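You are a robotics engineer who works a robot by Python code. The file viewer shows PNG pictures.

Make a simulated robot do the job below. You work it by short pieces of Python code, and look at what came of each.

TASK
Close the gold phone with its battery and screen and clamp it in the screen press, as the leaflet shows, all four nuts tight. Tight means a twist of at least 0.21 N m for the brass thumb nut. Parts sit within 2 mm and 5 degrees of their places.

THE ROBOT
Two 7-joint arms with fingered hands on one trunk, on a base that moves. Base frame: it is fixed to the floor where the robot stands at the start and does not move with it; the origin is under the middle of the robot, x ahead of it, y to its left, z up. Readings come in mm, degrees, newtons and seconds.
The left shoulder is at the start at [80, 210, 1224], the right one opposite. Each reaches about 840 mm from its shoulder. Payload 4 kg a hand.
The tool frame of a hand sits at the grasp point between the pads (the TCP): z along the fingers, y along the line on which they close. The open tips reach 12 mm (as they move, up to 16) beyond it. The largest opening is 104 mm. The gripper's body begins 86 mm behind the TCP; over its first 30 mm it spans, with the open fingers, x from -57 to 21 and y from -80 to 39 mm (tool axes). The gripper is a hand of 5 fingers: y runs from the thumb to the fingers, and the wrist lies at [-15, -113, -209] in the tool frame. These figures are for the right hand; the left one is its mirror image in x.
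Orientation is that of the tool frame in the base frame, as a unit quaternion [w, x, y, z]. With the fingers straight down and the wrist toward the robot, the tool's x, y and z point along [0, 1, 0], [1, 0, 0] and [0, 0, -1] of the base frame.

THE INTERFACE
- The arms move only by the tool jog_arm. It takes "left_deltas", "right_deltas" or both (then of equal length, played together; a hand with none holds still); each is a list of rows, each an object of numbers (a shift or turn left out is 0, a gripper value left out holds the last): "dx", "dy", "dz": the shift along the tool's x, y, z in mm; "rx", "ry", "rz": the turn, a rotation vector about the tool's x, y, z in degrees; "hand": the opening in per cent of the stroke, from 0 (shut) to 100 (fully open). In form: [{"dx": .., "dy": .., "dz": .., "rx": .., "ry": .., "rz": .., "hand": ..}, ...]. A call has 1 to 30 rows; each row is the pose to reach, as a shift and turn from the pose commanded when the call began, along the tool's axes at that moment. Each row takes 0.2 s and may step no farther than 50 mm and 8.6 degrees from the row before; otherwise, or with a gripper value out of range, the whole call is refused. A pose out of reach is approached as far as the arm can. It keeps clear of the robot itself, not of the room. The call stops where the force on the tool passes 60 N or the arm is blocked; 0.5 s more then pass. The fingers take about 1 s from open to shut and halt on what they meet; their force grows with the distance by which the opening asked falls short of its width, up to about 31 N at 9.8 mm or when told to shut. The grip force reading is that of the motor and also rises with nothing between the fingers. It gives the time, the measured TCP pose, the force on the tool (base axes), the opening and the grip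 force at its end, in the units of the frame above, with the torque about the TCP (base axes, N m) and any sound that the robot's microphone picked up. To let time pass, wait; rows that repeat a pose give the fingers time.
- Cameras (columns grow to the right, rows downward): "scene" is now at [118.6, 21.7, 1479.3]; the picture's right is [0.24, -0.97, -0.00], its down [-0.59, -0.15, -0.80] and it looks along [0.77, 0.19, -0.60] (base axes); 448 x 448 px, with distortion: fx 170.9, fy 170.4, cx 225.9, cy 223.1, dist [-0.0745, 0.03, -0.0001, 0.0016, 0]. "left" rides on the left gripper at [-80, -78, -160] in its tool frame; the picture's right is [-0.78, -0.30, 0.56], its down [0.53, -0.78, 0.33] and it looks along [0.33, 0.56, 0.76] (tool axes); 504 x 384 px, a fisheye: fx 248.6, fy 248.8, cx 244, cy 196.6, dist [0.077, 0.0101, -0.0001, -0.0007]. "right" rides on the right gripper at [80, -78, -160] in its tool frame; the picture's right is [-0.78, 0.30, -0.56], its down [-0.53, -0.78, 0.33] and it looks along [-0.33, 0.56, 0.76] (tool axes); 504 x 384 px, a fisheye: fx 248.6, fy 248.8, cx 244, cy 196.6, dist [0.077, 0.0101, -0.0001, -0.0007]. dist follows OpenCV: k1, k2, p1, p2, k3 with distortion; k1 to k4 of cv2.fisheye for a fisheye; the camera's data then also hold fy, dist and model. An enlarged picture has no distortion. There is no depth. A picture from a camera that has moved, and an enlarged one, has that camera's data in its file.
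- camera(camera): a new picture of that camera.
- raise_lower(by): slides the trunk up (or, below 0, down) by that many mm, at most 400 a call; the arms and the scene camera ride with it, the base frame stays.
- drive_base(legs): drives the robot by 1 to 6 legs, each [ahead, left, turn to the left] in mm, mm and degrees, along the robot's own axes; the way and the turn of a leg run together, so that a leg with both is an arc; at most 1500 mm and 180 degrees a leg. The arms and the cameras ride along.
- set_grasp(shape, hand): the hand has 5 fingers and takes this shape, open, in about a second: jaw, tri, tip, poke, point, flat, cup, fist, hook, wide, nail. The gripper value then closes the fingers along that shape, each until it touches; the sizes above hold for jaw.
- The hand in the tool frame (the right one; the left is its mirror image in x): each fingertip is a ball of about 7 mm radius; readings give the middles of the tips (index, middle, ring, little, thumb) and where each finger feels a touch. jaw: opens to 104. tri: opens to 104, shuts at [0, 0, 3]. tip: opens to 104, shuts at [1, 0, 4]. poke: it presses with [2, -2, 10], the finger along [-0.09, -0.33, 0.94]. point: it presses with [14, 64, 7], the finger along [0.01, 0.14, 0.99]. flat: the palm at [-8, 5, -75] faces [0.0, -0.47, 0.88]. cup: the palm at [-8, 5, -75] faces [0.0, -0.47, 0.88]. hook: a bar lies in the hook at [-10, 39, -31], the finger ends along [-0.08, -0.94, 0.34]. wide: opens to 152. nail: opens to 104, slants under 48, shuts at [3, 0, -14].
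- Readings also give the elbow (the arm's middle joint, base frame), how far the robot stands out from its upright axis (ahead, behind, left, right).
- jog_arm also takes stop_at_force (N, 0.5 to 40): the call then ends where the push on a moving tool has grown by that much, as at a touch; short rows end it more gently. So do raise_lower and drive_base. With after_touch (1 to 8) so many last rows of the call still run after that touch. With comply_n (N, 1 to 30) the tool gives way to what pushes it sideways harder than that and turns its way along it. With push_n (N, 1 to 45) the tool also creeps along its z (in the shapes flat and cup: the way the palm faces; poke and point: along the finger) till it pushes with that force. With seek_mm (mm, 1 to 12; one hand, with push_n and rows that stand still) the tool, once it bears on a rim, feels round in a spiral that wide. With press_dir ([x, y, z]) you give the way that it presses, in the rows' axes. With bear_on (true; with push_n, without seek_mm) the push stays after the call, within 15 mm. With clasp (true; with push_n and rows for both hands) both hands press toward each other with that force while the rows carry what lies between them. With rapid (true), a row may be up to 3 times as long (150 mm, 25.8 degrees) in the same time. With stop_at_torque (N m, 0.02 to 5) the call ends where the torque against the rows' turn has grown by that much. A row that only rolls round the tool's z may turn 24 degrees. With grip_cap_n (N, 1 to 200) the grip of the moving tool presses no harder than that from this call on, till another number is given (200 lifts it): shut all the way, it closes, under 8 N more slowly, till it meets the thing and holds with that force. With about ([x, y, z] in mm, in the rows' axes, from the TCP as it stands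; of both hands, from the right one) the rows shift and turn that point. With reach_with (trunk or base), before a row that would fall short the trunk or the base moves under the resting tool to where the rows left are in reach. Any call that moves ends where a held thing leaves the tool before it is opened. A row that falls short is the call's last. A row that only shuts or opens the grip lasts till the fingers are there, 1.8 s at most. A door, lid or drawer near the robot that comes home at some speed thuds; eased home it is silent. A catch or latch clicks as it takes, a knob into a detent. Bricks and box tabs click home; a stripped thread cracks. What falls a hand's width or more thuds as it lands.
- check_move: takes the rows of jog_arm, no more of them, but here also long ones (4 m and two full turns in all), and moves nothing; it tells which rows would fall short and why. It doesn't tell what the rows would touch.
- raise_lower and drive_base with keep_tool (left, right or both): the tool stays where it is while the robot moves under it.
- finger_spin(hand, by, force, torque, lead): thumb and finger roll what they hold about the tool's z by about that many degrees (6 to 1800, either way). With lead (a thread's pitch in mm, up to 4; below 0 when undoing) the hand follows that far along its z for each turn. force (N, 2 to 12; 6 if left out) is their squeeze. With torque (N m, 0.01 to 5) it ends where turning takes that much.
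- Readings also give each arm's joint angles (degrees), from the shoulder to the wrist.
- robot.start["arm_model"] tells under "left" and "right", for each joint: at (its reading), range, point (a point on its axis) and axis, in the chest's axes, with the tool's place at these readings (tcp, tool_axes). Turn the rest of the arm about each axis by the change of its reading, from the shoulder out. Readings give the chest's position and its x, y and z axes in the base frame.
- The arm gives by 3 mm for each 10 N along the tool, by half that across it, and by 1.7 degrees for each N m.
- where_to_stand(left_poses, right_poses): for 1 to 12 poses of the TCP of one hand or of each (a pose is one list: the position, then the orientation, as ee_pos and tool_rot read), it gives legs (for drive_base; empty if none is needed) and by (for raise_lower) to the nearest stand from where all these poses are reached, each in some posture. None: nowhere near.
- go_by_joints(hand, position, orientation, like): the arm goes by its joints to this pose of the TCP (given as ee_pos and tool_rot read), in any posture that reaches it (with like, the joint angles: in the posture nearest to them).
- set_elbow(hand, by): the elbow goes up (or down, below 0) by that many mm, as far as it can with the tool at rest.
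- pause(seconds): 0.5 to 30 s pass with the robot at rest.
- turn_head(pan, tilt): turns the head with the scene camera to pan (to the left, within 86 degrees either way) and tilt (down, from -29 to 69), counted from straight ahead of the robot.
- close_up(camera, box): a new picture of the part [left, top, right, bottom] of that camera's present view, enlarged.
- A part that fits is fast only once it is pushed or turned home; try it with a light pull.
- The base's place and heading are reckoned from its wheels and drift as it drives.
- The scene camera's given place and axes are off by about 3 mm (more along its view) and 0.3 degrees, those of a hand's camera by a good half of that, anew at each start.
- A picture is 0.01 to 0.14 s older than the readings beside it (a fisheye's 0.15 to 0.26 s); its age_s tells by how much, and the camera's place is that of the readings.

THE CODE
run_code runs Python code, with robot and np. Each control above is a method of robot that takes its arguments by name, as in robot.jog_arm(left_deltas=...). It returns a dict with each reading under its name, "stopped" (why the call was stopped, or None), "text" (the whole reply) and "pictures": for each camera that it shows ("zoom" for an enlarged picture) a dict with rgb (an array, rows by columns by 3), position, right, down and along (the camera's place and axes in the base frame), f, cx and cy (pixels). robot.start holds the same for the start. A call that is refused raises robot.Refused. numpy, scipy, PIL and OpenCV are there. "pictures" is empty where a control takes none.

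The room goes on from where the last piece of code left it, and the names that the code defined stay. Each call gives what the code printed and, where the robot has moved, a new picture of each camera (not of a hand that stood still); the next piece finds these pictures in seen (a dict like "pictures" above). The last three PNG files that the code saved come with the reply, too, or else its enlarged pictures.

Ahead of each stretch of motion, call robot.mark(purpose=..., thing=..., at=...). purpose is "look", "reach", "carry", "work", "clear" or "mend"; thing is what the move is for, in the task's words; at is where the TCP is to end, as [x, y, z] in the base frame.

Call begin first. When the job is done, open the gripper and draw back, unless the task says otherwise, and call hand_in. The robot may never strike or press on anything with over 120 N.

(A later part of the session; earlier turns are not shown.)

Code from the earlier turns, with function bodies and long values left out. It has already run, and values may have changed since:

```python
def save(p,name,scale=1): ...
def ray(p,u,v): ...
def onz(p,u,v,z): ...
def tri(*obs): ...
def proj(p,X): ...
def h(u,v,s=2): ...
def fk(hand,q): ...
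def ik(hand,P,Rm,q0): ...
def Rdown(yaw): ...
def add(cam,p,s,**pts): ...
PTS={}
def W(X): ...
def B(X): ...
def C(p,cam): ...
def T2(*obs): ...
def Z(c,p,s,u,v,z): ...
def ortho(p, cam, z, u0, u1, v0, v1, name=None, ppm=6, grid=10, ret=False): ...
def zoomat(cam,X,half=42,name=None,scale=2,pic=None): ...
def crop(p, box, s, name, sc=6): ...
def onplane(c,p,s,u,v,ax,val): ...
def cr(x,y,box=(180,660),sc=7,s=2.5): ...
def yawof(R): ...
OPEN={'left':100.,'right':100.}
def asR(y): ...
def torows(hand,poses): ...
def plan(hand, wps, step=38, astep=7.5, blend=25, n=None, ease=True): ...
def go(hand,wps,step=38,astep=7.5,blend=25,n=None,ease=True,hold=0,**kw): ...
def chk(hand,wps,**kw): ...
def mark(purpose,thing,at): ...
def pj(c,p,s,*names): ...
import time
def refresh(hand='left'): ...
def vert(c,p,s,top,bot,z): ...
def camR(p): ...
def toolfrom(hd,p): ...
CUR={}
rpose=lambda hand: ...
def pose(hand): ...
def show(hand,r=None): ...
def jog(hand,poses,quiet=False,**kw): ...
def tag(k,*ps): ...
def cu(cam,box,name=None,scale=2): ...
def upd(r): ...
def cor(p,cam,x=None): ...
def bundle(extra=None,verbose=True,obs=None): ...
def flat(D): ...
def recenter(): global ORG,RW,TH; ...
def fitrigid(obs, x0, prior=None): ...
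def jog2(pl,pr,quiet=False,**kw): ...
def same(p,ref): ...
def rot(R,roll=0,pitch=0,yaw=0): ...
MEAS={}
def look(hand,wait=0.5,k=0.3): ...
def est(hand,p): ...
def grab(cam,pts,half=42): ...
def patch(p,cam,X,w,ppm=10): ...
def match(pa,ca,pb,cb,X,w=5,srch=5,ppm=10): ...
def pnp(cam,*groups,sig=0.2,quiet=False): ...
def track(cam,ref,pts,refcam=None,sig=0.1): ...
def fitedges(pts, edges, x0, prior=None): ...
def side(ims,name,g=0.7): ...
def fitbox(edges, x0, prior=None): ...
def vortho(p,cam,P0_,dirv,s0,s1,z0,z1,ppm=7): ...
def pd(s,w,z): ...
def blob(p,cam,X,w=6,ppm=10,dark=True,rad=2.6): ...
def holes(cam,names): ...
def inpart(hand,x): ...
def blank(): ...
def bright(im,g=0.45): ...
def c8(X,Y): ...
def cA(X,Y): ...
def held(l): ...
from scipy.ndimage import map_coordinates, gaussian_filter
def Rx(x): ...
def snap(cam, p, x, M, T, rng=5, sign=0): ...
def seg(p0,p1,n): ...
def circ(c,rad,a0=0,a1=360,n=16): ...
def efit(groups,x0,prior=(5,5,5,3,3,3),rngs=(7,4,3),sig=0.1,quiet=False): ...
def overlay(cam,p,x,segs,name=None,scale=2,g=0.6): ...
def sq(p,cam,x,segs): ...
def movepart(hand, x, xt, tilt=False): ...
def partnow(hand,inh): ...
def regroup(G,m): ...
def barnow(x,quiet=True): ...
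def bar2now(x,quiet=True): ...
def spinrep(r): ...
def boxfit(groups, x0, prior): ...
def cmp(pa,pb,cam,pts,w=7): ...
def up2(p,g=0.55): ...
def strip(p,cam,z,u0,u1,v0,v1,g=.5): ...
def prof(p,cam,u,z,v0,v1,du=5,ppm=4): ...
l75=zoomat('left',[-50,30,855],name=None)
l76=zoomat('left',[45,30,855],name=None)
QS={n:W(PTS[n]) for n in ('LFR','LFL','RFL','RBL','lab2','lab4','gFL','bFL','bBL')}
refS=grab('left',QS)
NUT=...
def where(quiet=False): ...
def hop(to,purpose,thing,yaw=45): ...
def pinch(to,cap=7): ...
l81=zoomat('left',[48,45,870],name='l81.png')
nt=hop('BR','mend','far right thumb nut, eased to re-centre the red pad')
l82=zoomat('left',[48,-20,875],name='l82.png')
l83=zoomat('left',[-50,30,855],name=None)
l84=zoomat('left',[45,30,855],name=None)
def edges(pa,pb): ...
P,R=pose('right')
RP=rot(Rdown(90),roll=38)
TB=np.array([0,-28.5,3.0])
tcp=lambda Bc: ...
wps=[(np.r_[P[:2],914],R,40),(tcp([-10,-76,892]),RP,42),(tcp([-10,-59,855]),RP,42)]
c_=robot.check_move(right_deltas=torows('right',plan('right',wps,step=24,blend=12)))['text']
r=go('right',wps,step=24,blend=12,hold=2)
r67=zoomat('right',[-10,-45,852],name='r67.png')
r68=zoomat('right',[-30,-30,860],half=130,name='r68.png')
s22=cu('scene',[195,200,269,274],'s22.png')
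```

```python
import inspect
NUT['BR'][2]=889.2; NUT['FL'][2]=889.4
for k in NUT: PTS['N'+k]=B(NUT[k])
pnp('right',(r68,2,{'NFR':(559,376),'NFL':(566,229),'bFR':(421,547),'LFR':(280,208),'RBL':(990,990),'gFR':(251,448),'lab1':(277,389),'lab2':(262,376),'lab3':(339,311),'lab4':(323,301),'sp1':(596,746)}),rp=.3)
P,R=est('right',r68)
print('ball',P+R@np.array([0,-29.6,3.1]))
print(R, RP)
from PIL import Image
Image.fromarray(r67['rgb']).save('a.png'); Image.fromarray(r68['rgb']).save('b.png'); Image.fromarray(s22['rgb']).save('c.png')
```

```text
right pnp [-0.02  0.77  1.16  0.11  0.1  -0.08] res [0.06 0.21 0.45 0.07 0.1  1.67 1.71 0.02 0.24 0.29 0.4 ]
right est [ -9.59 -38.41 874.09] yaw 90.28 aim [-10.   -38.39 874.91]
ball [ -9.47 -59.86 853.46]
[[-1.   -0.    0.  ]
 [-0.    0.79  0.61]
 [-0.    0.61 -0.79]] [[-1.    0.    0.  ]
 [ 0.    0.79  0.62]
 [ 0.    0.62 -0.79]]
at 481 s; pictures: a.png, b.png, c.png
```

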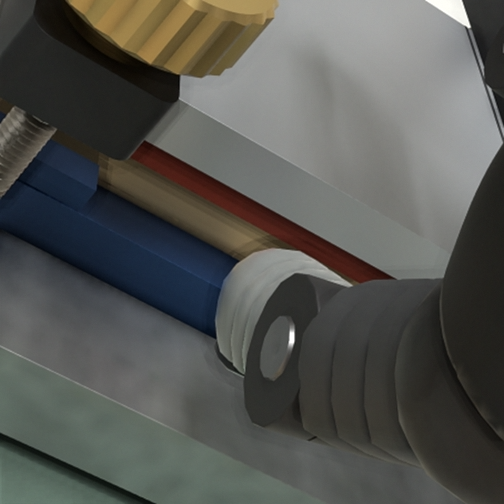

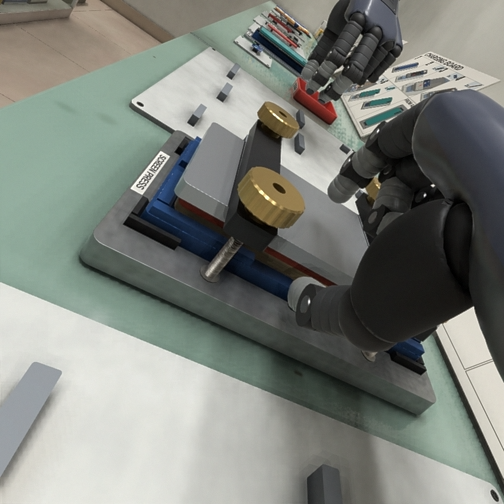

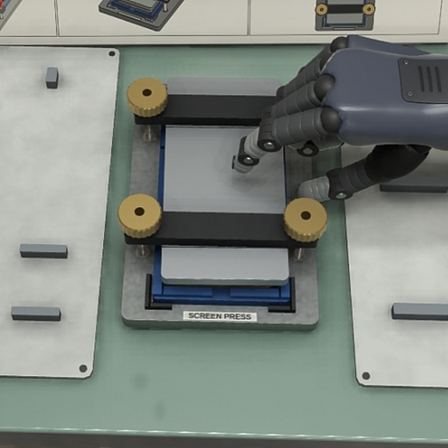

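```python
QR={n:W(PTS[n]) for n in ('bFR','LFR','gFR','lab1','lab3','RBL','sp1','NFR','NFL')}
refR=grab('right',QR)
CUR['right']=MEAS['right']
TB=np.array([0,-29.6,3.1])
mark('mend','red pad',tcp([-9.5,-44.4,850.5]))
r=go('right',[(tcp([-9.5,-51,850.8]),RP,None)],step=4,hold=2)
time.sleep(.3)
_=track('right',refR,QR); P,R=MEAS['right']; print('ball',P+R@TB)
print({k:v for k,v in r.items() if k not in('pictures','text')})
z1=zoomat('right',[-12,-44,850]); Image.fromarray(z1['rgb']).save('a.png')
```

```text
right read [ -7.33 -29.25 871.3 ] yaw 90.26 [ 0.04 35.12] gap 43.6 grip 0.0 F [-0.16 -0.36  0.4 ] T [ 0.   -0.02  0.03] t 482.4
   right_mean force: [0.15, -0.71, 0.13]
   right_fingertips: [[0.0, 29.0, 4.0], [-9.7, -3.0, -46.7], [-25.9, -7.1, -54.4], [-35.7, -8.6, -62.3], [0.0, -29.6, 3.1]]
[('bFR', 0.98), ('LFR', 1.0), ('gFR', 1.0), ('lab1', 1.0), ('lab3', 1.0), ('sp1', 0.92), ('NFR', 1.0), ('NFL', 1.0)]
right pnp [0.84 0.84 0.5  0.06 0.04 0.01] res [0.08 0.05 0.11 0.01 0.08 0.49 0.04 0.06]
right est [ -8.33 -29.21 871.14] yaw 90.23 aim [ -9.5  -29.58 871.47]
ball [ -8.23 -50.69 850.54]
{'stopped': None, 'time_s': 482.4, 'left_ee_pos': [698.0, 412.5, 895.1], 'left_tool_rot': [0.002, 0.956, 0.293, 0.004], 'left_force': [-0.3, -0.3, 0.3], 'left_mean force': [-0.62, 0.11, -0.05], 'left_wrist_torque': [0.0, 0.01, -0.03], 'left_finger_gap': 51.0, 'left_grasp_force': 0.0, 'left_shape': 'tri', 'left_fingertips': [[-8.7, 33.1, 4.2], [8.8, 33.1, 4.0], [24.6, -6.2, -56.3], [36.4, -7.4, -62.0], [0.1, -33.5, 3.1]], 'left_joint angles': [46.5, 43.1, -46.4, 78.2, 68.4, -98.2, -71.4], 'left_elbow': [384.8, 406.8, 991.6], 'right_ee_pos': [816.2, 157.3, 871.3], 'right_tool_rot': [-0.067, -0.2, 0.925, 0.317], 'right_force': [0.0, -0.4, 0.4], 'right_mean force': [0.15, -0.71, 0.13], 'right_wrist_torque':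 [0.01, -0.02, 0.03], 'right_finger_gap': 43.6, 'right_grasp_force': 0.0, 'right_shape': 'tip', 'right_fingertips': [[0.0, 29.0, 4.0], [-9.7, -3.0, -46.7], [-25.9, -7.1, -54.4], [-35.7, -8.6, -62.3], [0.0, -29.6, 3.1]], 'right_joint angles': [38.8, 34.0, -53.4, 64.4, 101.9, -80.1, -91.1], 'right_elbow': [670.5, -210.7, 967.5], "right joints allow a turn about the tool's z of": [230.0, -100.0], 'trunk travel left (down, up)': [-598.0, 242.0], 'robot x, y, heading': [359.5, -4.2, 25.6], 'stands out': [553.0, 270.0, 424.0, 387.0], 'chest position': [361.4, -5.2, 1221.9], 'chest axes': [[0.8995, 0.4368, -0.0026], [-0.4368, 0.8995, -0.0002], [0.0022, 0.0014, 1.0]], 'head pan, tilt': [0.1, 55.0]}
at 482 s; pictures: scene, right, a.png
```

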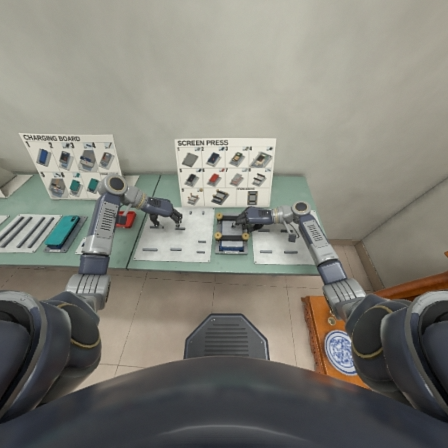

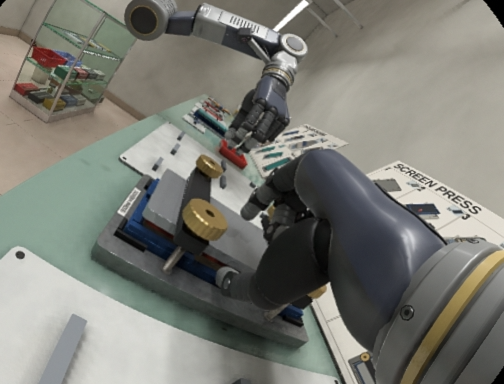

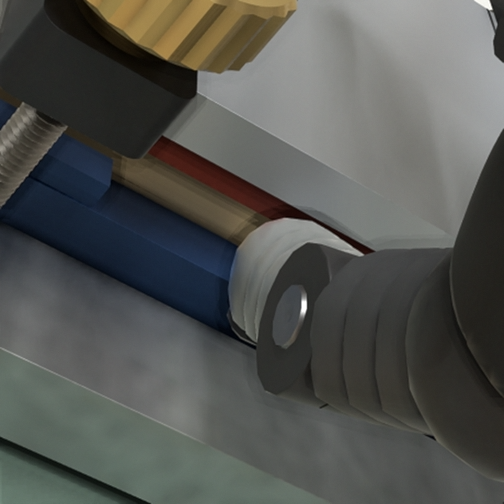

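```python
def status():
    time.sleep(.3)
    _=track('right',refR,QR); P,R=MEAS['right']; print('ball',P+R@TB)
    track('left',refS,QS); pa=zoomat('left',[-50,30,855]); pb=zoomat('left',[45,30,855]); edges(pa,pb)
    z1=zoomat('right',[-12,-44,850]); Image.fromarray(np.hstack([z1['rgb'],pa['rgb'],pb['rgb']])).save('a.png')
    return pa,pb
P0,R0=CUR['right']
r=jog('right',held([(P0+[0,d,0],R0,None) for d in (1.5,3,4,4.8)]+[(P0+[0,4.8,0],R0,None)]),stop_at_force=12)
print(r['stopped'],[ (k,v) for k,v in r.items() if 'touch' in k])
pa,pb=status()
```

```text
right read [ -7.52 -24.56 870.9 ] yaw 90.08 [-0.03 35.14] gap 45.1 grip 0.1 F [-0.18 -2.11  0.6 ] T [-0.07 -0.01  0.01] t 483.9
   right_mean force: [0.52, -1.98, 0.71]
   right_fingertips: [[0.0, 29.0, 4.0], [-9.7, -3.0, -46.7], [-25.9, -7.1, -54.4], [-35.7, -8.6, -62.3], [0.1, -31.8, 2.8]]
   right_touch: [-, -, -, -, [-5.9, -32.2, 10.0]]
None [('right_touch', [None, None, None, None, [-5.9, -32.2, 10.0]])]
[('bFR', 0.96), ('LFR', 1.0), ('gFR', 1.0), ('lab1', 0.99), ('lab3', 1.0), ('sp1', 0.84), ('NFR', 1.0), ('NFL', 1.0)]
right pnp [ 0.65  0.94  0.34  0.01  0.05 -0.05] res [0.13 0.03 0.16 0.04 0.04 0.58 0.07 0.12]
right est [ -8.34 -24.64 871.72] yaw 90.14 aim [ -9.5  -24.78 871.47]
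ball [ -8.28 -46.15 851.15]
[('LFR', 1.0), ('LFL', 1.0), ('RFL', 1.0), ('RBL', 1.0), ('lab2', 1.0), ('lab4', 1.0), ('gFL', 1.0), ('bFL', 0.99), ('bBL', 0.99), ('k', 1.0)]
left pnp [-0.11  0.9   0.14  0.05  0.03  0.01] res [0.07 0.07 0.14 0.06 0.09 0.06 0.05 0.09 0.12 0.15]
left est [-10.99 251.81 894.12] yaw -80.10 aim [-12. 252. 893.]
plate edge, pad edge, mould edge [('near', np.float64(31.95), np.float64(35.15), np.float64(43.95)), ('mid', np.float64(32.75), np.float64(35.55), np.float64(47.45)), ('far', np.float64(33.35), np.float64(35.85), np.float64(44.85))]
at 484 s; pictures: scene, right, a.png
```

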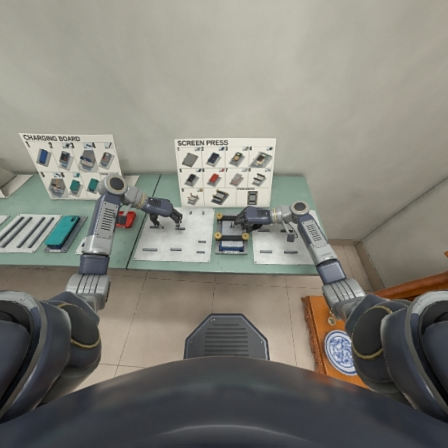

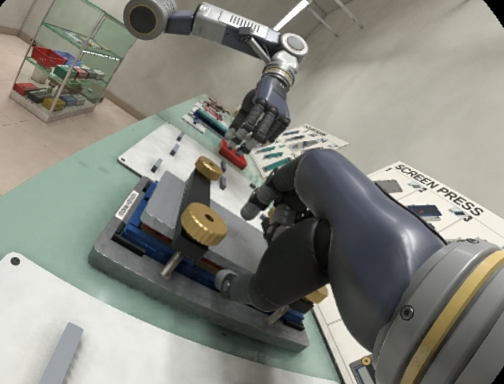

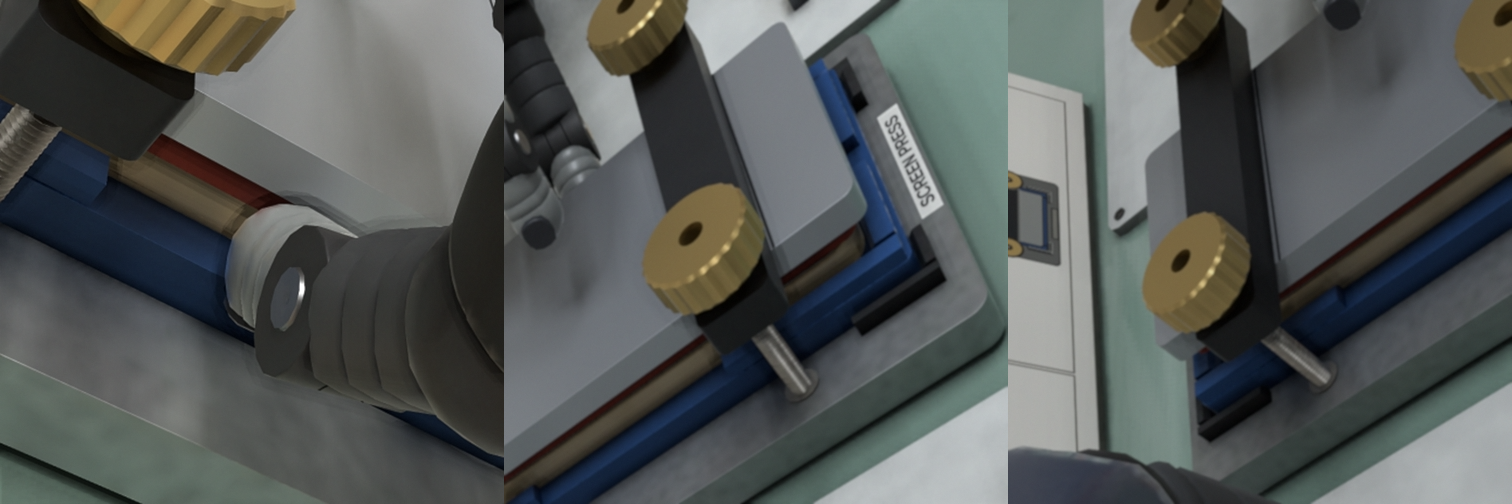

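```python
import cv2
P,R=MEAS['right']; bc=P+R@np.array([0.1,-31.8,2.8]); tp=P+R@np.array([-5.9,-32.2,10.0]); print(bc,tp)
z1=zoomat('right',bc+[0,3,0]); pc=cor(z1,'right')
im=cv2.resize(z1['rgb'],None,fx=2,fy=2,interpolation=cv2.INTER_CUBIC); im=np.clip(im.astype(float)*1.4,0,255).astype(np.uint8); im0=im.copy()
def pp(X): return tuple(np.round((proj(pc,B(np.array(X,float)))[0]+.5)*2-.5).astype(int))
cam=W(np.array(pc['position'])); print(cam)
d=np.linalg.norm(bc-cam); rad=7*z1['f']/d*2
cv2.circle(im,pp(bc),int(rad),(0,255,0),1); cv2.circle(im,pp(tp),4,(255,0,255),-1)
for v,z,c in ((-45.7,843.3,(255,255,0)),(-40.1,851,(255,0,0)),(-42.6,856,(0,255,255)),(-42.6,863.8,(0,255,255))):
    cv2.line(im,pp([-35,v,z]),pp([25,v,z]),c,1)
Image.fromarray(np.hstack([im0[200:900,200:900],im[200:900,200:900]])).save('a.png')
s=zoomat('scene',bc); Image.fromarray(cv2.resize(s['rgb'],None,fx=2,fy=2,interpolation=cv2.INTER_CUBIC)).save('b.png')
```

```text
[ -8.38 -48.07 850.04] [ -2.37 -43.97 844.11]
[ -87.8  -181.92  948.8 ]
at 484 s; pictures: a.png, b.png
```

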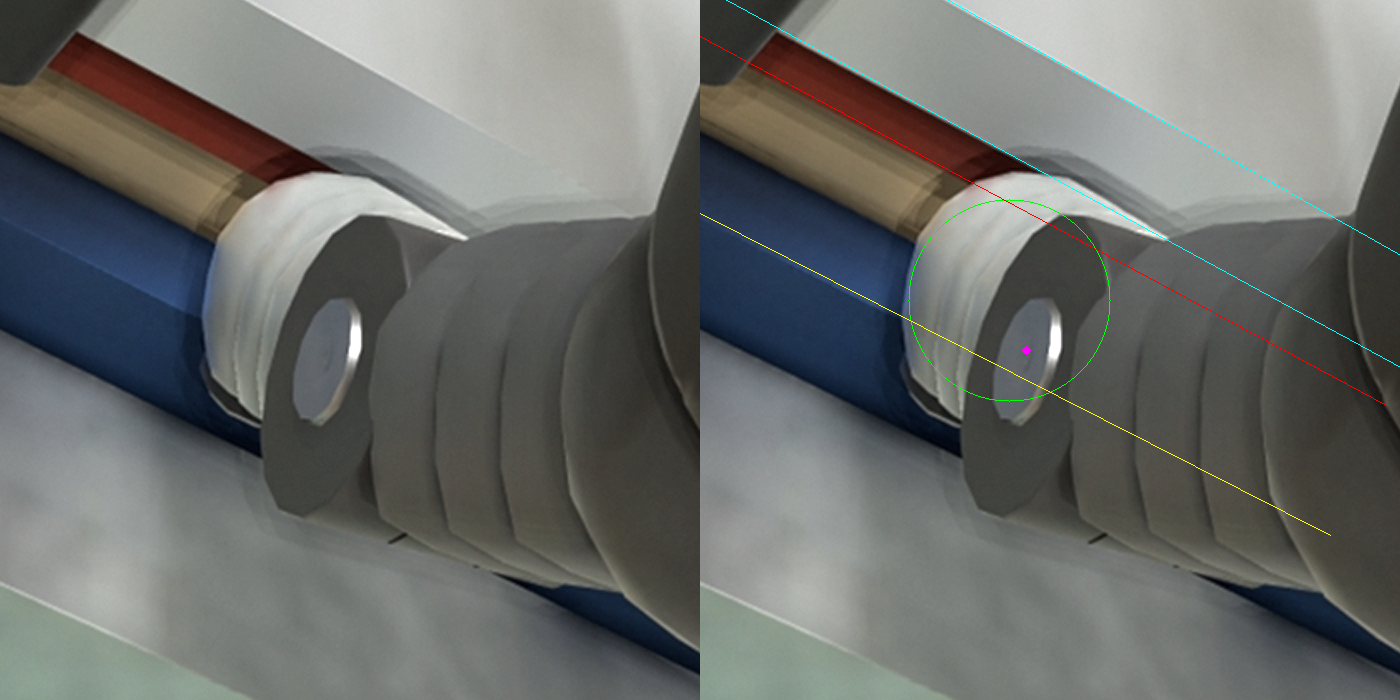

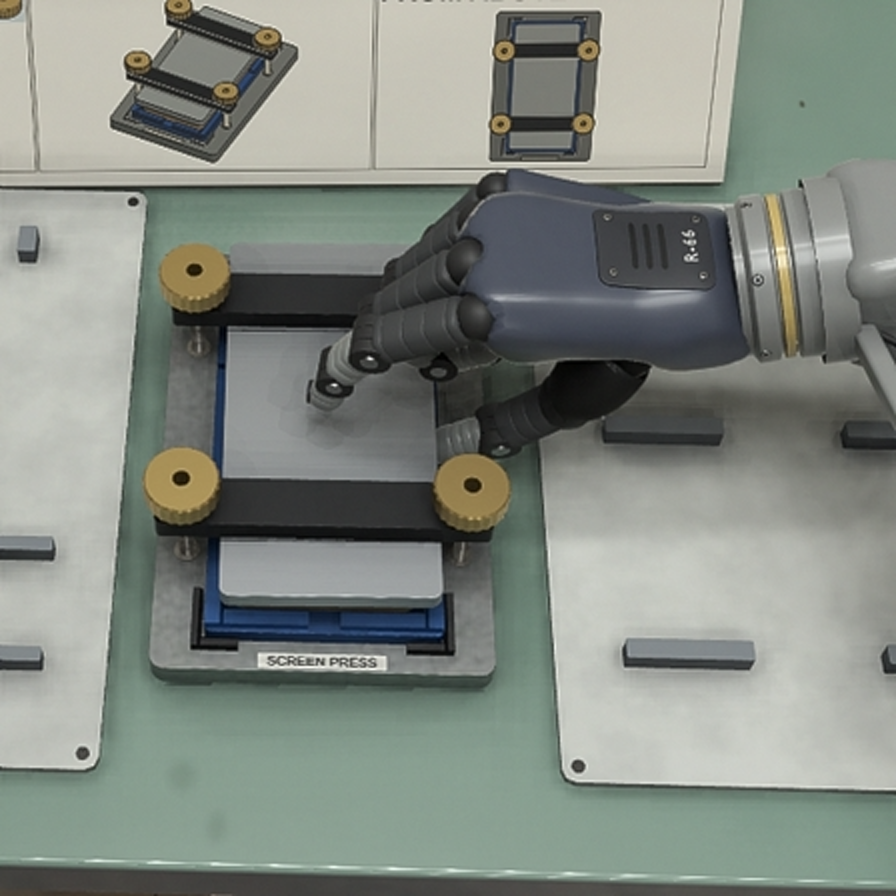

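```python
def status(r):
    time.sleep(.3)
    _=track('right',refR,QR); P,R=MEAS['right']; tb=np.array(r['right_fingertips'][4]); print('ball',P+R@tb)
    t=r.get('right_touch'); 
    if t and t[4]: print('touch',P+R@np.array(t[4]),'dir',R@(np.array(t[4])-tb))
    track('left',refS,QS); pa=zoomat('left',[-50,30,855]); pb=zoomat('left',[45,30,855]); edges(pa,pb)
    z1=zoomat('right',[-12,-44,850]); Image.fromarray(np.hstack([z1['rgb'],pa['rgb'],pb['rgb']])).save('a.png')
    return pa,pb
P0,R0=CUR['right']
r=jog('right',held([(P0+d,R0,None) for d in ([0,0,.8],[0,.5,1.2],[0,1,1.3],[0,1,1.3])]),stop_at_force=12,grip_cap_n=200)
pa,pb=status(r)
```

```text
right read [ -7.65 -24.83 871.1 ] yaw 90.18 [ 0.12 35.32] gap 44.5 grip 0.0 F [ 1.15 -3.04 -1.1 ] T [-0.06  0.01  0.01] t 485.2
   right_mean force: [1.51, -2.86, -0.52]
   right_fingertips: [[0.0, 29.0, 4.0], [-9.7, -3.0, -46.7], [-25.9, -7.1, -54.4], [-35.7, -8.6, -62.3], [0.4, -31.0, 3.3]]
   right_touch: [-, -, -, -, [-6.2, -33.0, 10.9]]
[('bFR', 0.97), ('LFR', 1.0), ('gFR', 1.0), ('lab1', 0.99), ('lab3', 1.0), ('sp1', 0.85), ('NFR', 1.0), ('NFL', 1.0)]
right pnp [-0.13  0.97 -0.02  0.03  0.02 -0.01] res [0.1  0.03 0.13 0.04 0.07 0.58 0.04 0.1 ]
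right est [ -8.5  -24.99 871.97] yaw 90.01 aim [ -9.5  -23.78 872.77]
ball [ -8.89 -47.4  850.3 ]
touch [ -2.27 -44.3  843.08] dir [ 6.61  3.09 -7.21]
[('LFR', 1.0), ('LFL', 1.0), ('RFL', 1.0), ('RBL', 1.0), ('lab2', 1.0), ('lab4', 1.0), ('gFL', 1.0), ('bFL', 0.99), ('bBL', 0.99), ('k', 1.0)]
left pnp [ 0.03 -0.25 -0.14  0.08 -0.09 -0.05] res [0.02 0.06 0.1  0.04 0.18 0.04 0.09 0.01 0.08 0.1 ]
left est [-10.8  251.76 893.99] yaw -80.09 aim [-12. 252. 893.]
plate edge, pad edge, mould edge [('near', np.float64(31.85), np.float64(35.05), np.float64(43.85)), ('mid', np.float64(32.65), np.float64(35.45), np.float64(47.35)), ('far', np.float64(33.25), np.float64(35.75), np.float64(44.75))]
at 485 s; pictures: scene, a.png
```

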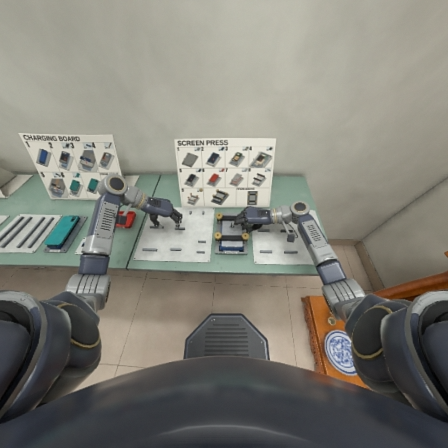

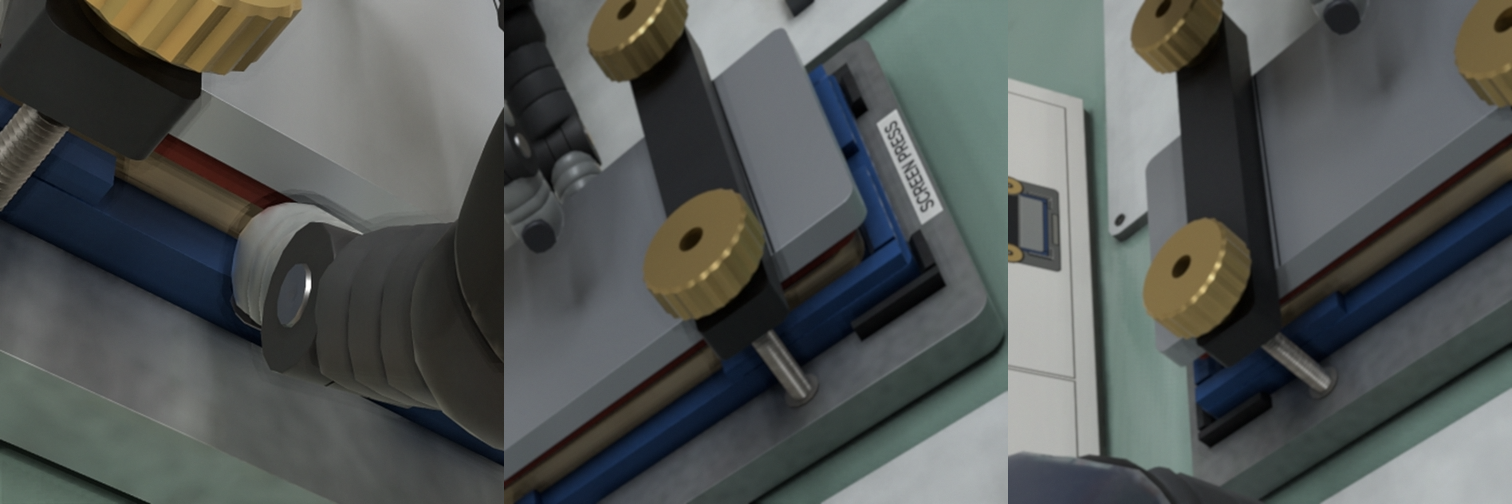

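```python
P0,R0=CUR['right']
r=jog('right',held([(P0+d,R0,None) for d in ([0,-2,0],[0,-3,0.2],[0,-3,0.2])]))
pa,pb=status(r)
```

```text
right read [ -9.04 -26.73 872.1 ] yaw 90.05 [ 0.15 35.32] gap 41.5 grip 0.1 F [ 1.14 -2.59 -1.6 ] T [-0.03  0.    0.04] t 486.3
   right_mean force: [1.41, -1.81, -1.39]
   right_fingertips: [[0.0, 29.0, 4.0], [-9.7, -3.0, -46.7], [-25.9, -7.1, -54.4], [-35.7, -8.6, -62.3], [0.0, -27.9, 2.1]]
   right_touch: [-, -, -, -, [-0.3, -21.9, 3.3]]
[('bFR', 0.98), ('LFR', 1.0), ('gFR', 1.0), ('lab1', 1.0), ('lab3', 1.0), ('sp1', 0.86), ('NFR', 1.0), ('NFL', 1.0)]
right pnp [-0.28  0.85  0.93 -0.    0.05 -0.05] res [0.1  0.04 0.1  0.04 0.05 0.5  0.1  0.12]
right est [ -8.81 -26.91 871.49] yaw 90.10 aim [ -9.5  -26.78 872.97]
ball [ -8.77 -47.55 852.6 ]
touch [ -8.48 -42.09 855.37] dir [0.29 5.46 2.76]
[('LFR', 1.0), ('LFL', 1.0), ('RFL', 1.0), ('RBL', 1.0), ('lab2', 1.0), ('lab4', 1.0), ('gFL', 1.0), ('bFL', 0.99), ('bBL', 0.99), ('k', 1.0)]
left pnp [ 0.02 -0.26 -0.2   0.08 -0.09 -0.06] res [0.03 0.05 0.11 0.04 0.17 0.04 0.05 0.03 0.08 0.11]
left est [-10.82 252.   893.95] yaw -80.08 aim [-12. 252. 893.]
plate edge, pad edge, mould edge [('near', np.float64(31.95), np.float64(35.05), np.float64(43.85)), ('mid', np.float64(32.65), np.float64(35.45), np.float64(47.35)), ('far', np.float64(33.25), np.float64(35.65), np.float64(44.75))]
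at 486 s; pictures: scene, a.png
```

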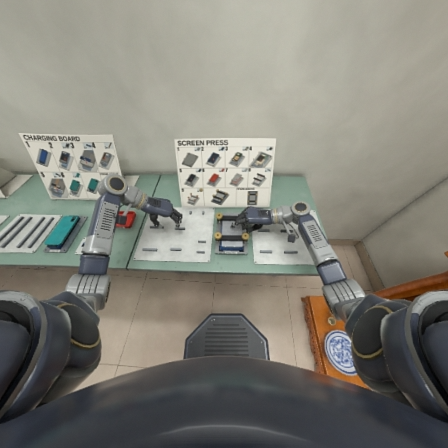

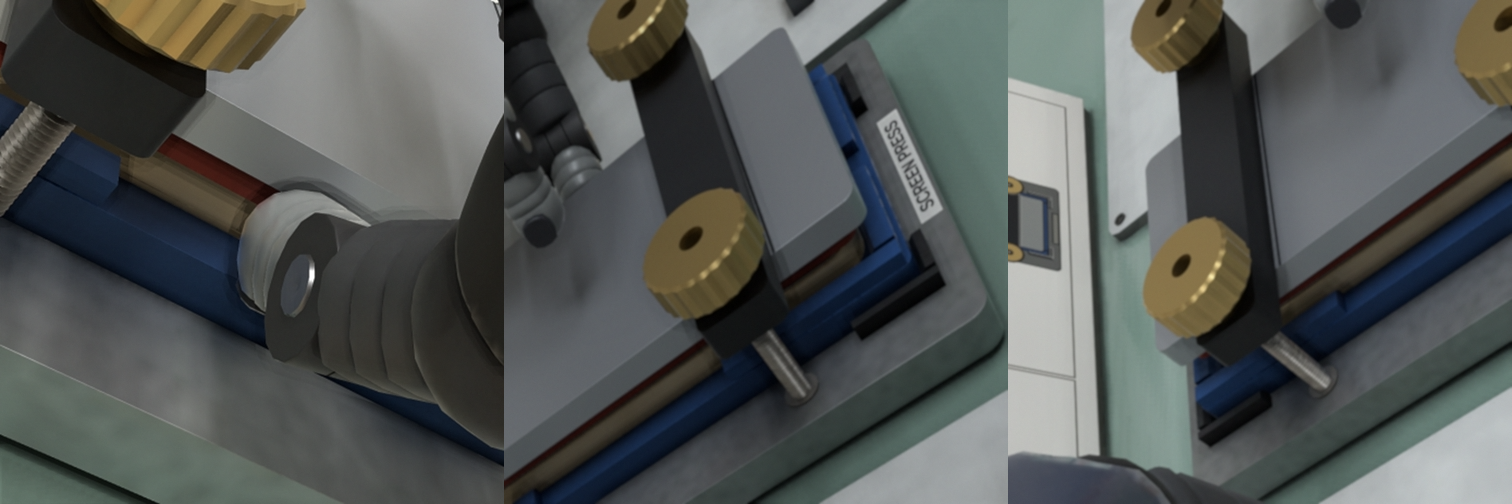

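```python
P0,R0=CUR['right']
r=jog('right',held([(P0+d,R0,None) for d in ([0,1,-.5],[0,2,-.8],[0,3,-.8],[0,3.5,-.8],[0,3.5,-.8])]),stop_at_force=14)
pa,pb=status(r)
```

```text
right read [ -7.63 -24.07 873.5 ] yaw 90.12 [-0.01 35.25] gap 44.2 grip 0.2 F [-0.01 -4.16  0.8 ] T [-0.1   0.05  0.  ] t 487.7
   right_mean force: [0.82, -4.06, 1.28]
   right_fingertips: [[0.0, 29.0, 4.0], [-9.7, -3.0, -46.7], [-25.9, -7.1, -54.4], [-35.7, -8.6, -62.3], [1.3, -30.3, 2.9]]
   right_touch: [-, -, -, -, [1.5, -28.3, 5.7]]
[('bFR', 0.96), ('LFR', 1.0), ('gFR', 0.99), ('lab1', 0.99), ('lab3', 1.0), ('sp1', 0.84), ('NFR', 0.99), ('NFL', 0.43)]
right pnp [ 0.79 -0.83 -0.1   0.06  0.06  0.07] res [0.17 0.09 0.2  0.04 0.08 0.37 0.08]
right est [ -7.87 -24.43 871.82] yaw 90.02 aim [ -9.5  -23.28 872.17]
ball [ -9.16 -46.5  850.86]
touch [ -9.36 -43.2  849.88] dir [-0.2   3.3  -0.97]
[('LFR', 1.0), ('LFL', 1.0), ('RFL', 1.0), ('RBL', 1.0), ('lab2', 1.0), ('lab4', 1.0), ('gFL', 1.0), ('bFL', 0.99), ('bBL', 0.99), ('k', 1.0)]
left pnp [-0.04 -0.38 -0.19  0.08 -0.09 -0.04] res [0.02 0.05 0.11 0.02 0.17 0.04 0.1  0.04 0.08 0.14]
left est [-11.03 251.58 894.13] yaw -80.10 aim [-12. 252. 893.]
plate edge, pad edge, mould edge [('near', np.float64(32.05), np.float64(35.05), np.float64(43.85)), ('mid', np.float64(32.75), np.float64(35.55), np.float64(47.45)), ('far', np.float64(33.35), np.float64(35.85), np.float64(44.75))]
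at 488 s; pictures: scene, a.png
```

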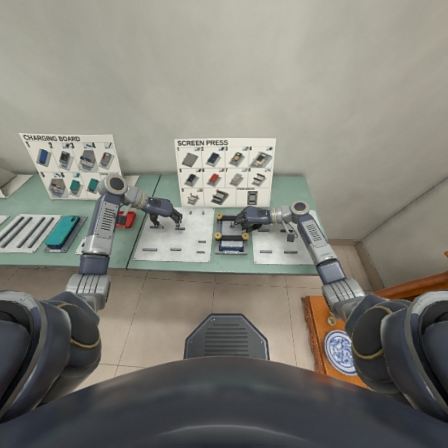

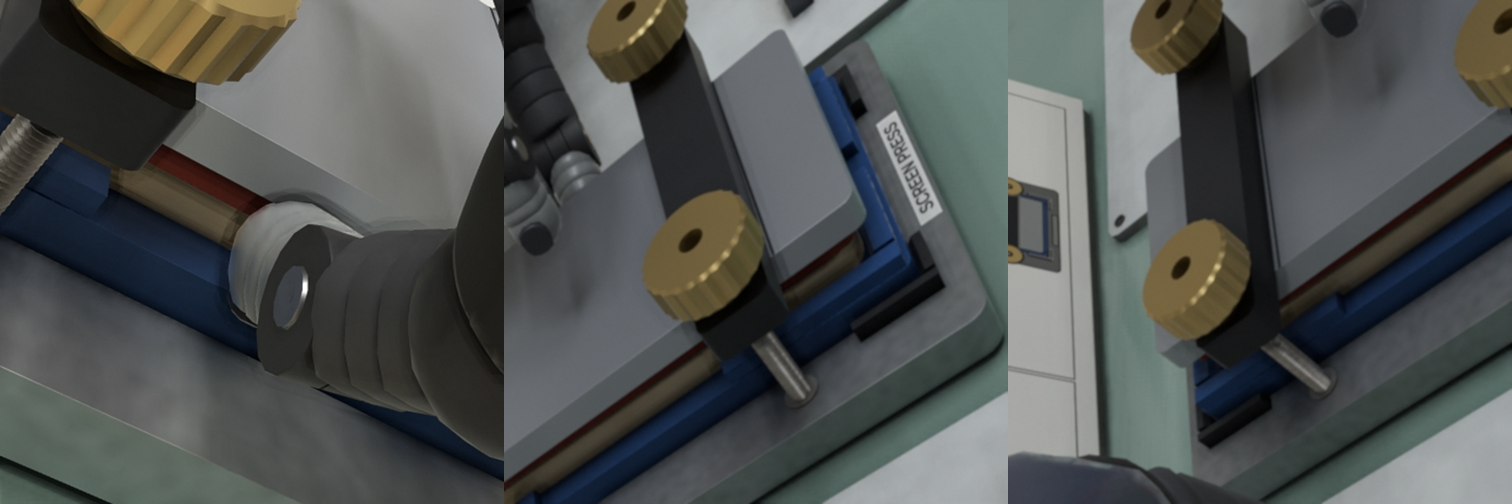

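```python
P0,R0=CUR['right']
r=jog('right',held([(P0+d,R0,None) for d in ([0,1,.6],[0,2,1.1],[0,2.5,1.3],[0,2.5,1.3])]),stop_at_force=12)
pa,pb=status(r)
```

```text
right read [ -8.02 -23.46 872.3 ] yaw 89.74 [ 0.21 35.22] gap 45.1 grip 0.0 F [-1.76 -6.12 -0.4 ] T [-0.11  0.03 -0.04] t 489.2
   right_mean force: [1.47, -5.98, 0.09]
   right_fingertips: [[0.0, 29.0, 4.0], [-9.7, -3.0, -46.7], [-25.9, -7.1, -54.4], [-35.7, -8.6, -62.3], [0.1, -32.6, 2.8]]
   right_touch: [-, -, -, -, [0.6, -27.9, 4.8]]
[('bFR', 0.95), ('LFR', 1.0), ('gFR', 0.99), ('lab1', 0.99), ('lab3', 1.0), ('sp1', 0.78), ('NFR', 1.0), ('NFL', 1.0)]
right pnp [ 0.41 -0.36  0.41  0.06 -0.01 -0.04] res [0.12 0.05 0.12 0.01 0.12 0.94 0.04 0.06]
right est [ -8.72 -23.1  873.38] yaw 89.96 aim [ -9.5  -20.78 873.47]
ball [ -8.83 -47.08 851.11]
touch [ -9.33 -42.14 852.42] dir [-0.49  4.94  1.32]
[('LFR', 1.0), ('LFL', 1.0), ('RFL', 1.0), ('RBL', 1.0), ('lab2', 1.0), ('lab4', 1.0), ('gFL', 1.0), ('bFL', 0.99), ('bBL', 0.99), ('k', 1.0)]
left pnp [ 0.09 -0.54 -0.3   0.06 -0.1  -0.02] res [0.01 0.06 0.03 0.05 0.12 0.   0.11 0.08 0.09 0.1 ]
left est [-11.   251.33 894.28] yaw -80.10 aim [-12. 252. 893.]
plate edge, pad edge, mould edge [('near', np.float64(32.15), np.float64(35.15), np.float64(43.95)), ('mid', np.float64(32.85), np.float64(35.65), np.float64(47.45)), ('far', np.float64(33.35), np.float64(35.75), np.float64(44.75))]
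at 489 s; pictures: scene, a.png
```

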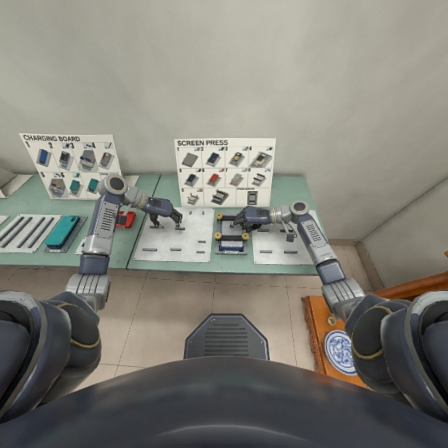

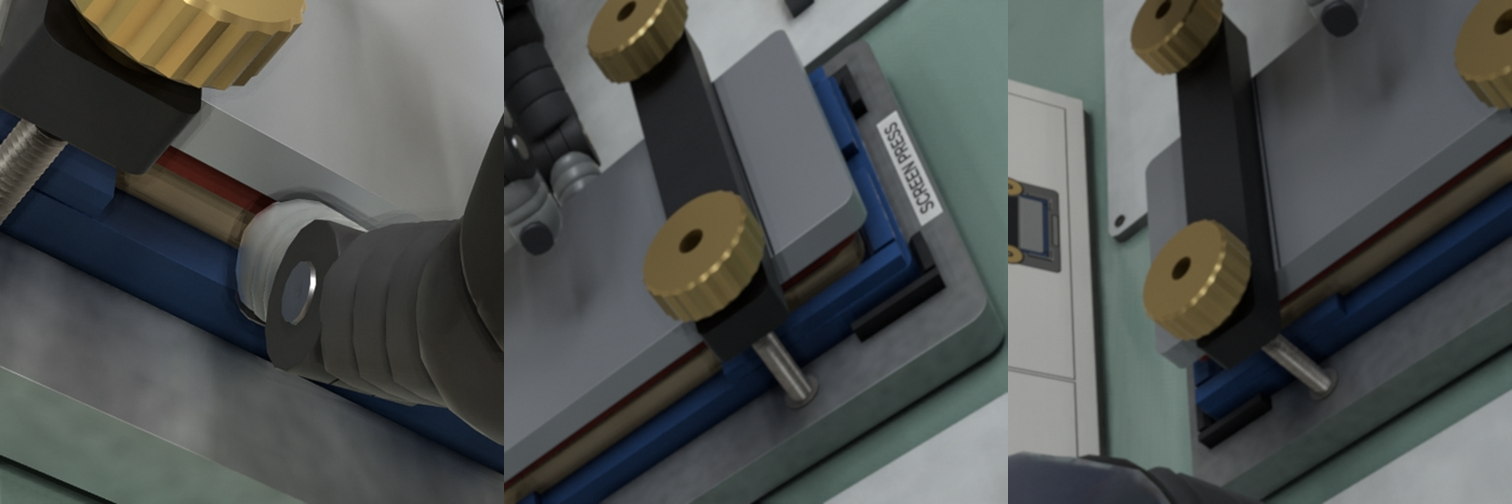

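```python
P0,R0=CUR['right']
r=jog('right',held([(P0+d,R0,None) for d in ([0,1,.4],[0,2,.7],[0,3,1.0],[0,3,1.0])]),stop_at_force=12)
pa,pb=status(r)
```

```text
right read [ -7.49 -22.05 873.7 ] yaw 89.81 [ 0.02 35.07] gap 44.5 grip 0.1 F [ -1.35 -10.8   -2.1 ] T [-0.13  0.04 -0.04] t 490.7
   right_mean force: [2.52, -9.33, -1.94]
   right_fingertips: [[0.0, 29.0, 4.0], [-9.7, -3.0, -46.7], [-25.9, -7.1, -54.4], [-35.7, -8.6, -62.3], [0.1, -32.6, 2.8]]
   right_touch: [-, -, -, -, [0.9, -29.2, 4.3]]
[('bFR', 0.95), ('LFR', 1.0), ('gFR', 0.99), ('lab1', 0.99), ('lab3', 1.0), ('sp1', 0.77), ('NFR', 1.0), ('NFL', 1.0)]
right pnp [-0.23 -0.02  0.8   0.03  0.07 -0.01] res [0.11 0.04 0.17 0.06 0.08 0.56 0.05 0.1 ]
right est [ -8.08 -21.99 873.87] yaw 89.80 aim [ -9.5  -17.78 874.47]
ball [ -8.27 -46.01 851.66]
touch [ -9.05 -42.4  852.56] dir [-0.79  3.61  0.9 ]
[('LFR', 1.0), ('LFL', 1.0), ('RFL', 0.0), ('RBL', 0.0), ('lab2', 1.0), ('lab4', 1.0), ('gFL', 1.0), ('bFL', 0.99), ('bBL', 0.99), ('k', 1.0)]
left pnp [-0.8  -0.66 -1.34  0.04 -0.09 -0.04] res [0.02 0.04 0.06 0.04 0.04 0.04 0.17 0.18]
left est [-10.95 250.66 894.52] yaw -80.11 aim [-12. 252. 893.]
plate edge, pad edge, mould edge [('near', np.float64(32.55), np.float64(35.45), np.float64(44.05)), ('mid', np.float64(33.25), np.float64(35.85), np.float64(47.55)), ('far', np.float64(33.55), np.float64(35.95), np.float64(44.75))]
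at 491 s; pictures: scene, a.png
```

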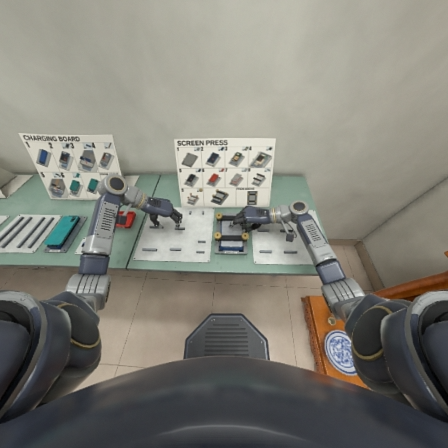

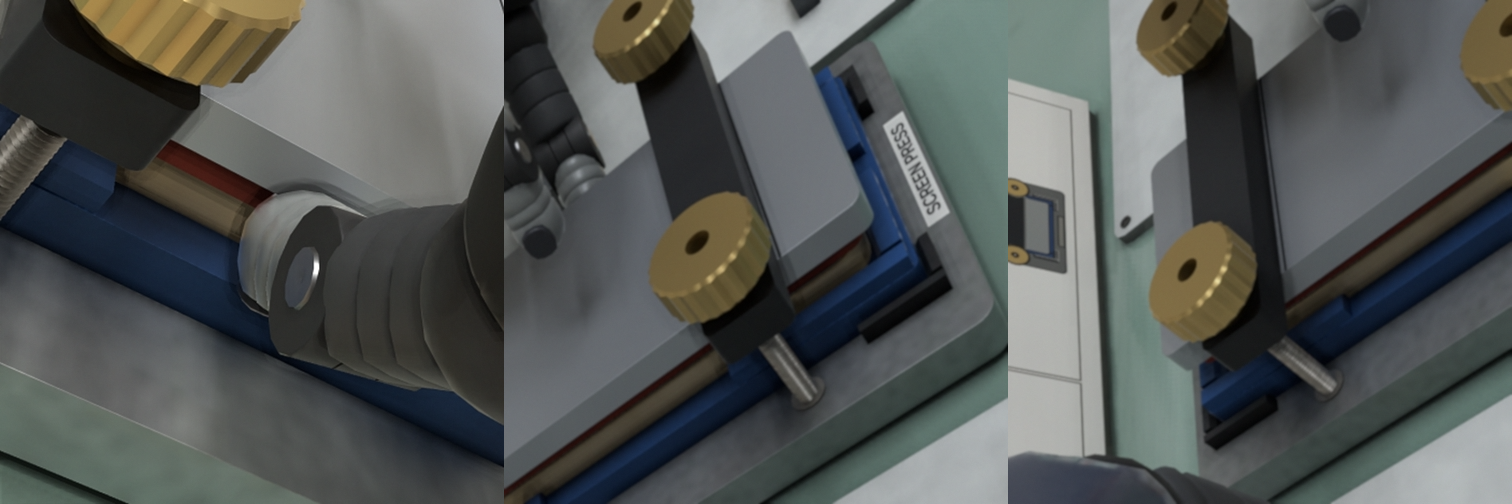

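```python
P0,R0=CUR['right']
r=jog('right',held([(P0+d,R0,None) for d in ([0,1,.1],[0,2,.2],[0,2.5,.2],[0,2.5,.2])]),stop_at_force=10)
pa,pb=status(r)
```

```text
right read [ -4.45 -20.9  871.5 ] yaw 89.59 [-0.06 34.98] gap 45.4 grip 0.0 F [ -3.41 -14.91  -3.6 ] T [-0.21  0.05 -0.02] t 492.2
   right_mean force: [3.33, -14.41, -2.08]
   right_fingertips: [[0.0, 29.0, 4.0], [-9.7, -3.0, -46.7], [-25.9, -7.1, -54.4], [-35.7, -8.6, -62.3], [0.1, -32.6, 2.8]]
   right_touch: [-, -, -, -, [1.3, -28.3, 4.3]]
[('bFR', 0.94), ('LFR', 1.0), ('gFR', 0.99), ('lab1', 0.99), ('lab3', 1.0), ('sp1', 0.78), ('NFR', 1.0), ('NFL', 1.0)]
right pnp [0.57 0.92 1.05 0.01 0.06 0.01] res [0.08 0.04 0.16 0.03 0.04 0.72 0.03 0.03]
right est [ -7.21 -21.06 873.21] yaw 89.71 aim [ -9.5  -15.28 874.67]
ball [ -7.44 -45.19 851.11]
touch [ -8.62 -40.86 852.55] dir [-1.18  4.33  1.43]
[('LFR', 1.0), ('LFL', 1.0), ('RFL', 1.0), ('RBL', 1.0), ('lab2', 1.0), ('lab4', 1.0), ('gFL', 1.0), ('bFL', 0.99), ('bBL', 0.99), ('k', 1.0)]
left pnp [-1.26  0.85 -0.46 -0.01 -0.04 -0.01] res [0.02 0.02 0.09 0.03 0.08 0.09 0.06 0.01 0.08 0.08]
left est [-10.91 250.16 894.34] yaw -80.10 aim [-12. 252. 893.]
plate edge, pad edge, mould edge [('near', np.float64(32.65), np.float64(35.55), np.float64(44.15)), ('mid', np.float64(33.45), np.float64(36.05), np.float64(47.75)), ('far', np.float64(33.95), np.float64(36.35), np.float64(45.05))]
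at 492 s; pictures: scene, a.png
```

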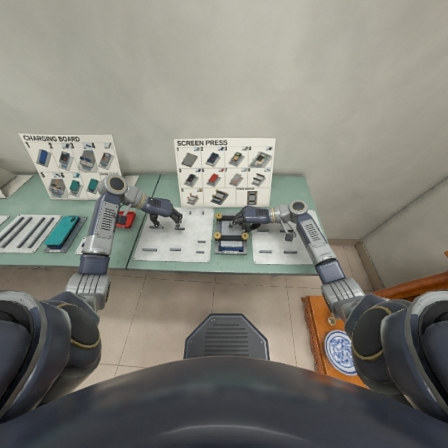

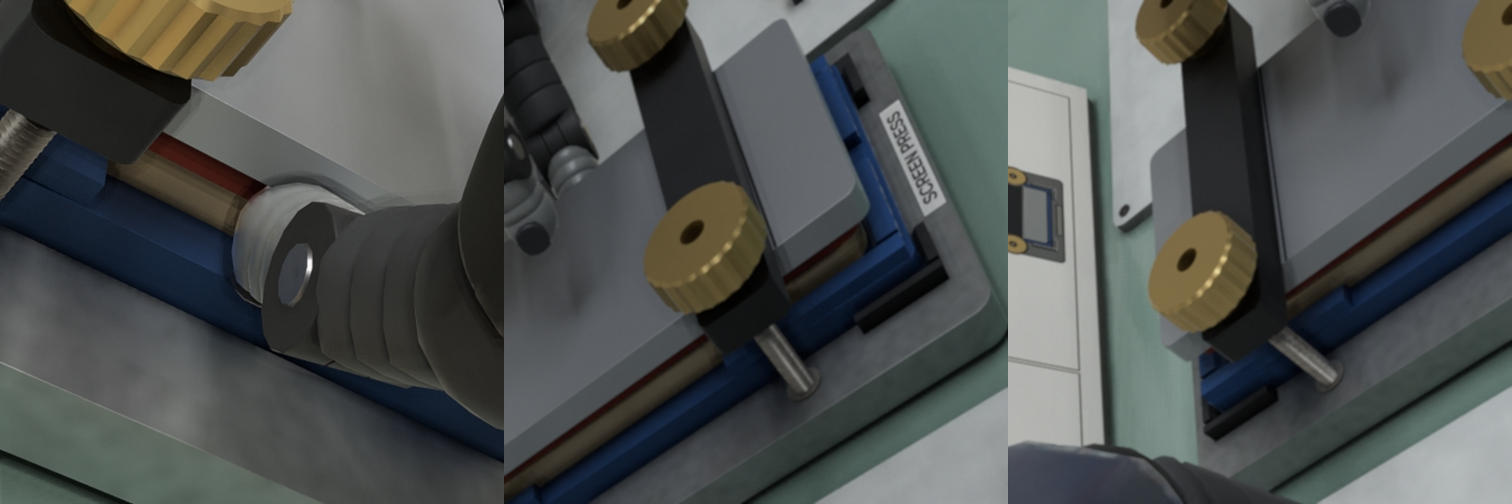

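```python
P0,R0=CUR['right']
r=jog('right',held([(P0+d,R0,None) for d in ([0,1,0],[0,2,0],[0,2,0])]),stop_at_force=10)
pa,pb=status(r)
```

```text
right read [ -6.41 -16.73 872.4 ] yaw 89.76 [-0.01 34.87] gap 41.7 grip 0.1 F [ -1.55 -12.46  -3.6 ] T [-0.21  0.09 -0.06] t 493.3
   right_mean force: [4.46, -13.58, -4.49]
   right_fingertips: [[0.0, 29.0, 4.0], [-9.7, -3.0, -46.7], [-25.9, -7.1, -54.4], [-35.7, -8.6, -62.3], [-1.3, -28.9, 2.7]]
   right_touch: [-, -, -, -, [-3.2, -27.0, 7.1]]
[('bFR', 0.95), ('LFR', 1.0), ('gFR', 0.99), ('lab1', 0.99), ('lab3', 1.0), ('sp1', 0.77), ('NFR', 1.0), ('NFL', 1.0)]
right pnp [ 1.08  0.14 -0.34  0.02  0.07 -0.  ] res [0.13 0.01 0.21 0.04 0.08 0.29 0.1  0.15]
right est [ -7.62 -19.22 872.48] yaw 89.62 aim [ -9.5  -13.28 874.67]
ball [ -6.47 -40.48 852.72]
touch [ -4.56 -36.3  850.39] dir [ 1.91  4.18 -2.33]
[('LFR', 1.0), ('LFL', 1.0), ('RFL', 1.0), ('RBL', 1.0), ('lab2', 1.0), ('lab4', 1.0), ('gFL', 1.0), ('bFL', 0.99), ('bBL', 0.99), ('k', 1.0)]
left pnp [-0.8  -1.34 -0.64  0.   -0.05 -0.11] res [0.01 0.02 0.1  0.05 0.16 0.02 0.07 0.   0.07 0.15]
left est [-10.91 250.2  894.53] yaw -80.10 aim [-12. 252. 893.]
plate edge, pad edge, mould edge [('near', np.float64(35.35), np.float64(37.75), np.float64(45.05)), ('mid', np.float64(36.05), np.float64(38.25), np.float64(49.05)), ('far', np.float64(36.45), np.float64(38.45), np.float64(46.15))]
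at 493 s; pictures: scene, right, a.png
```

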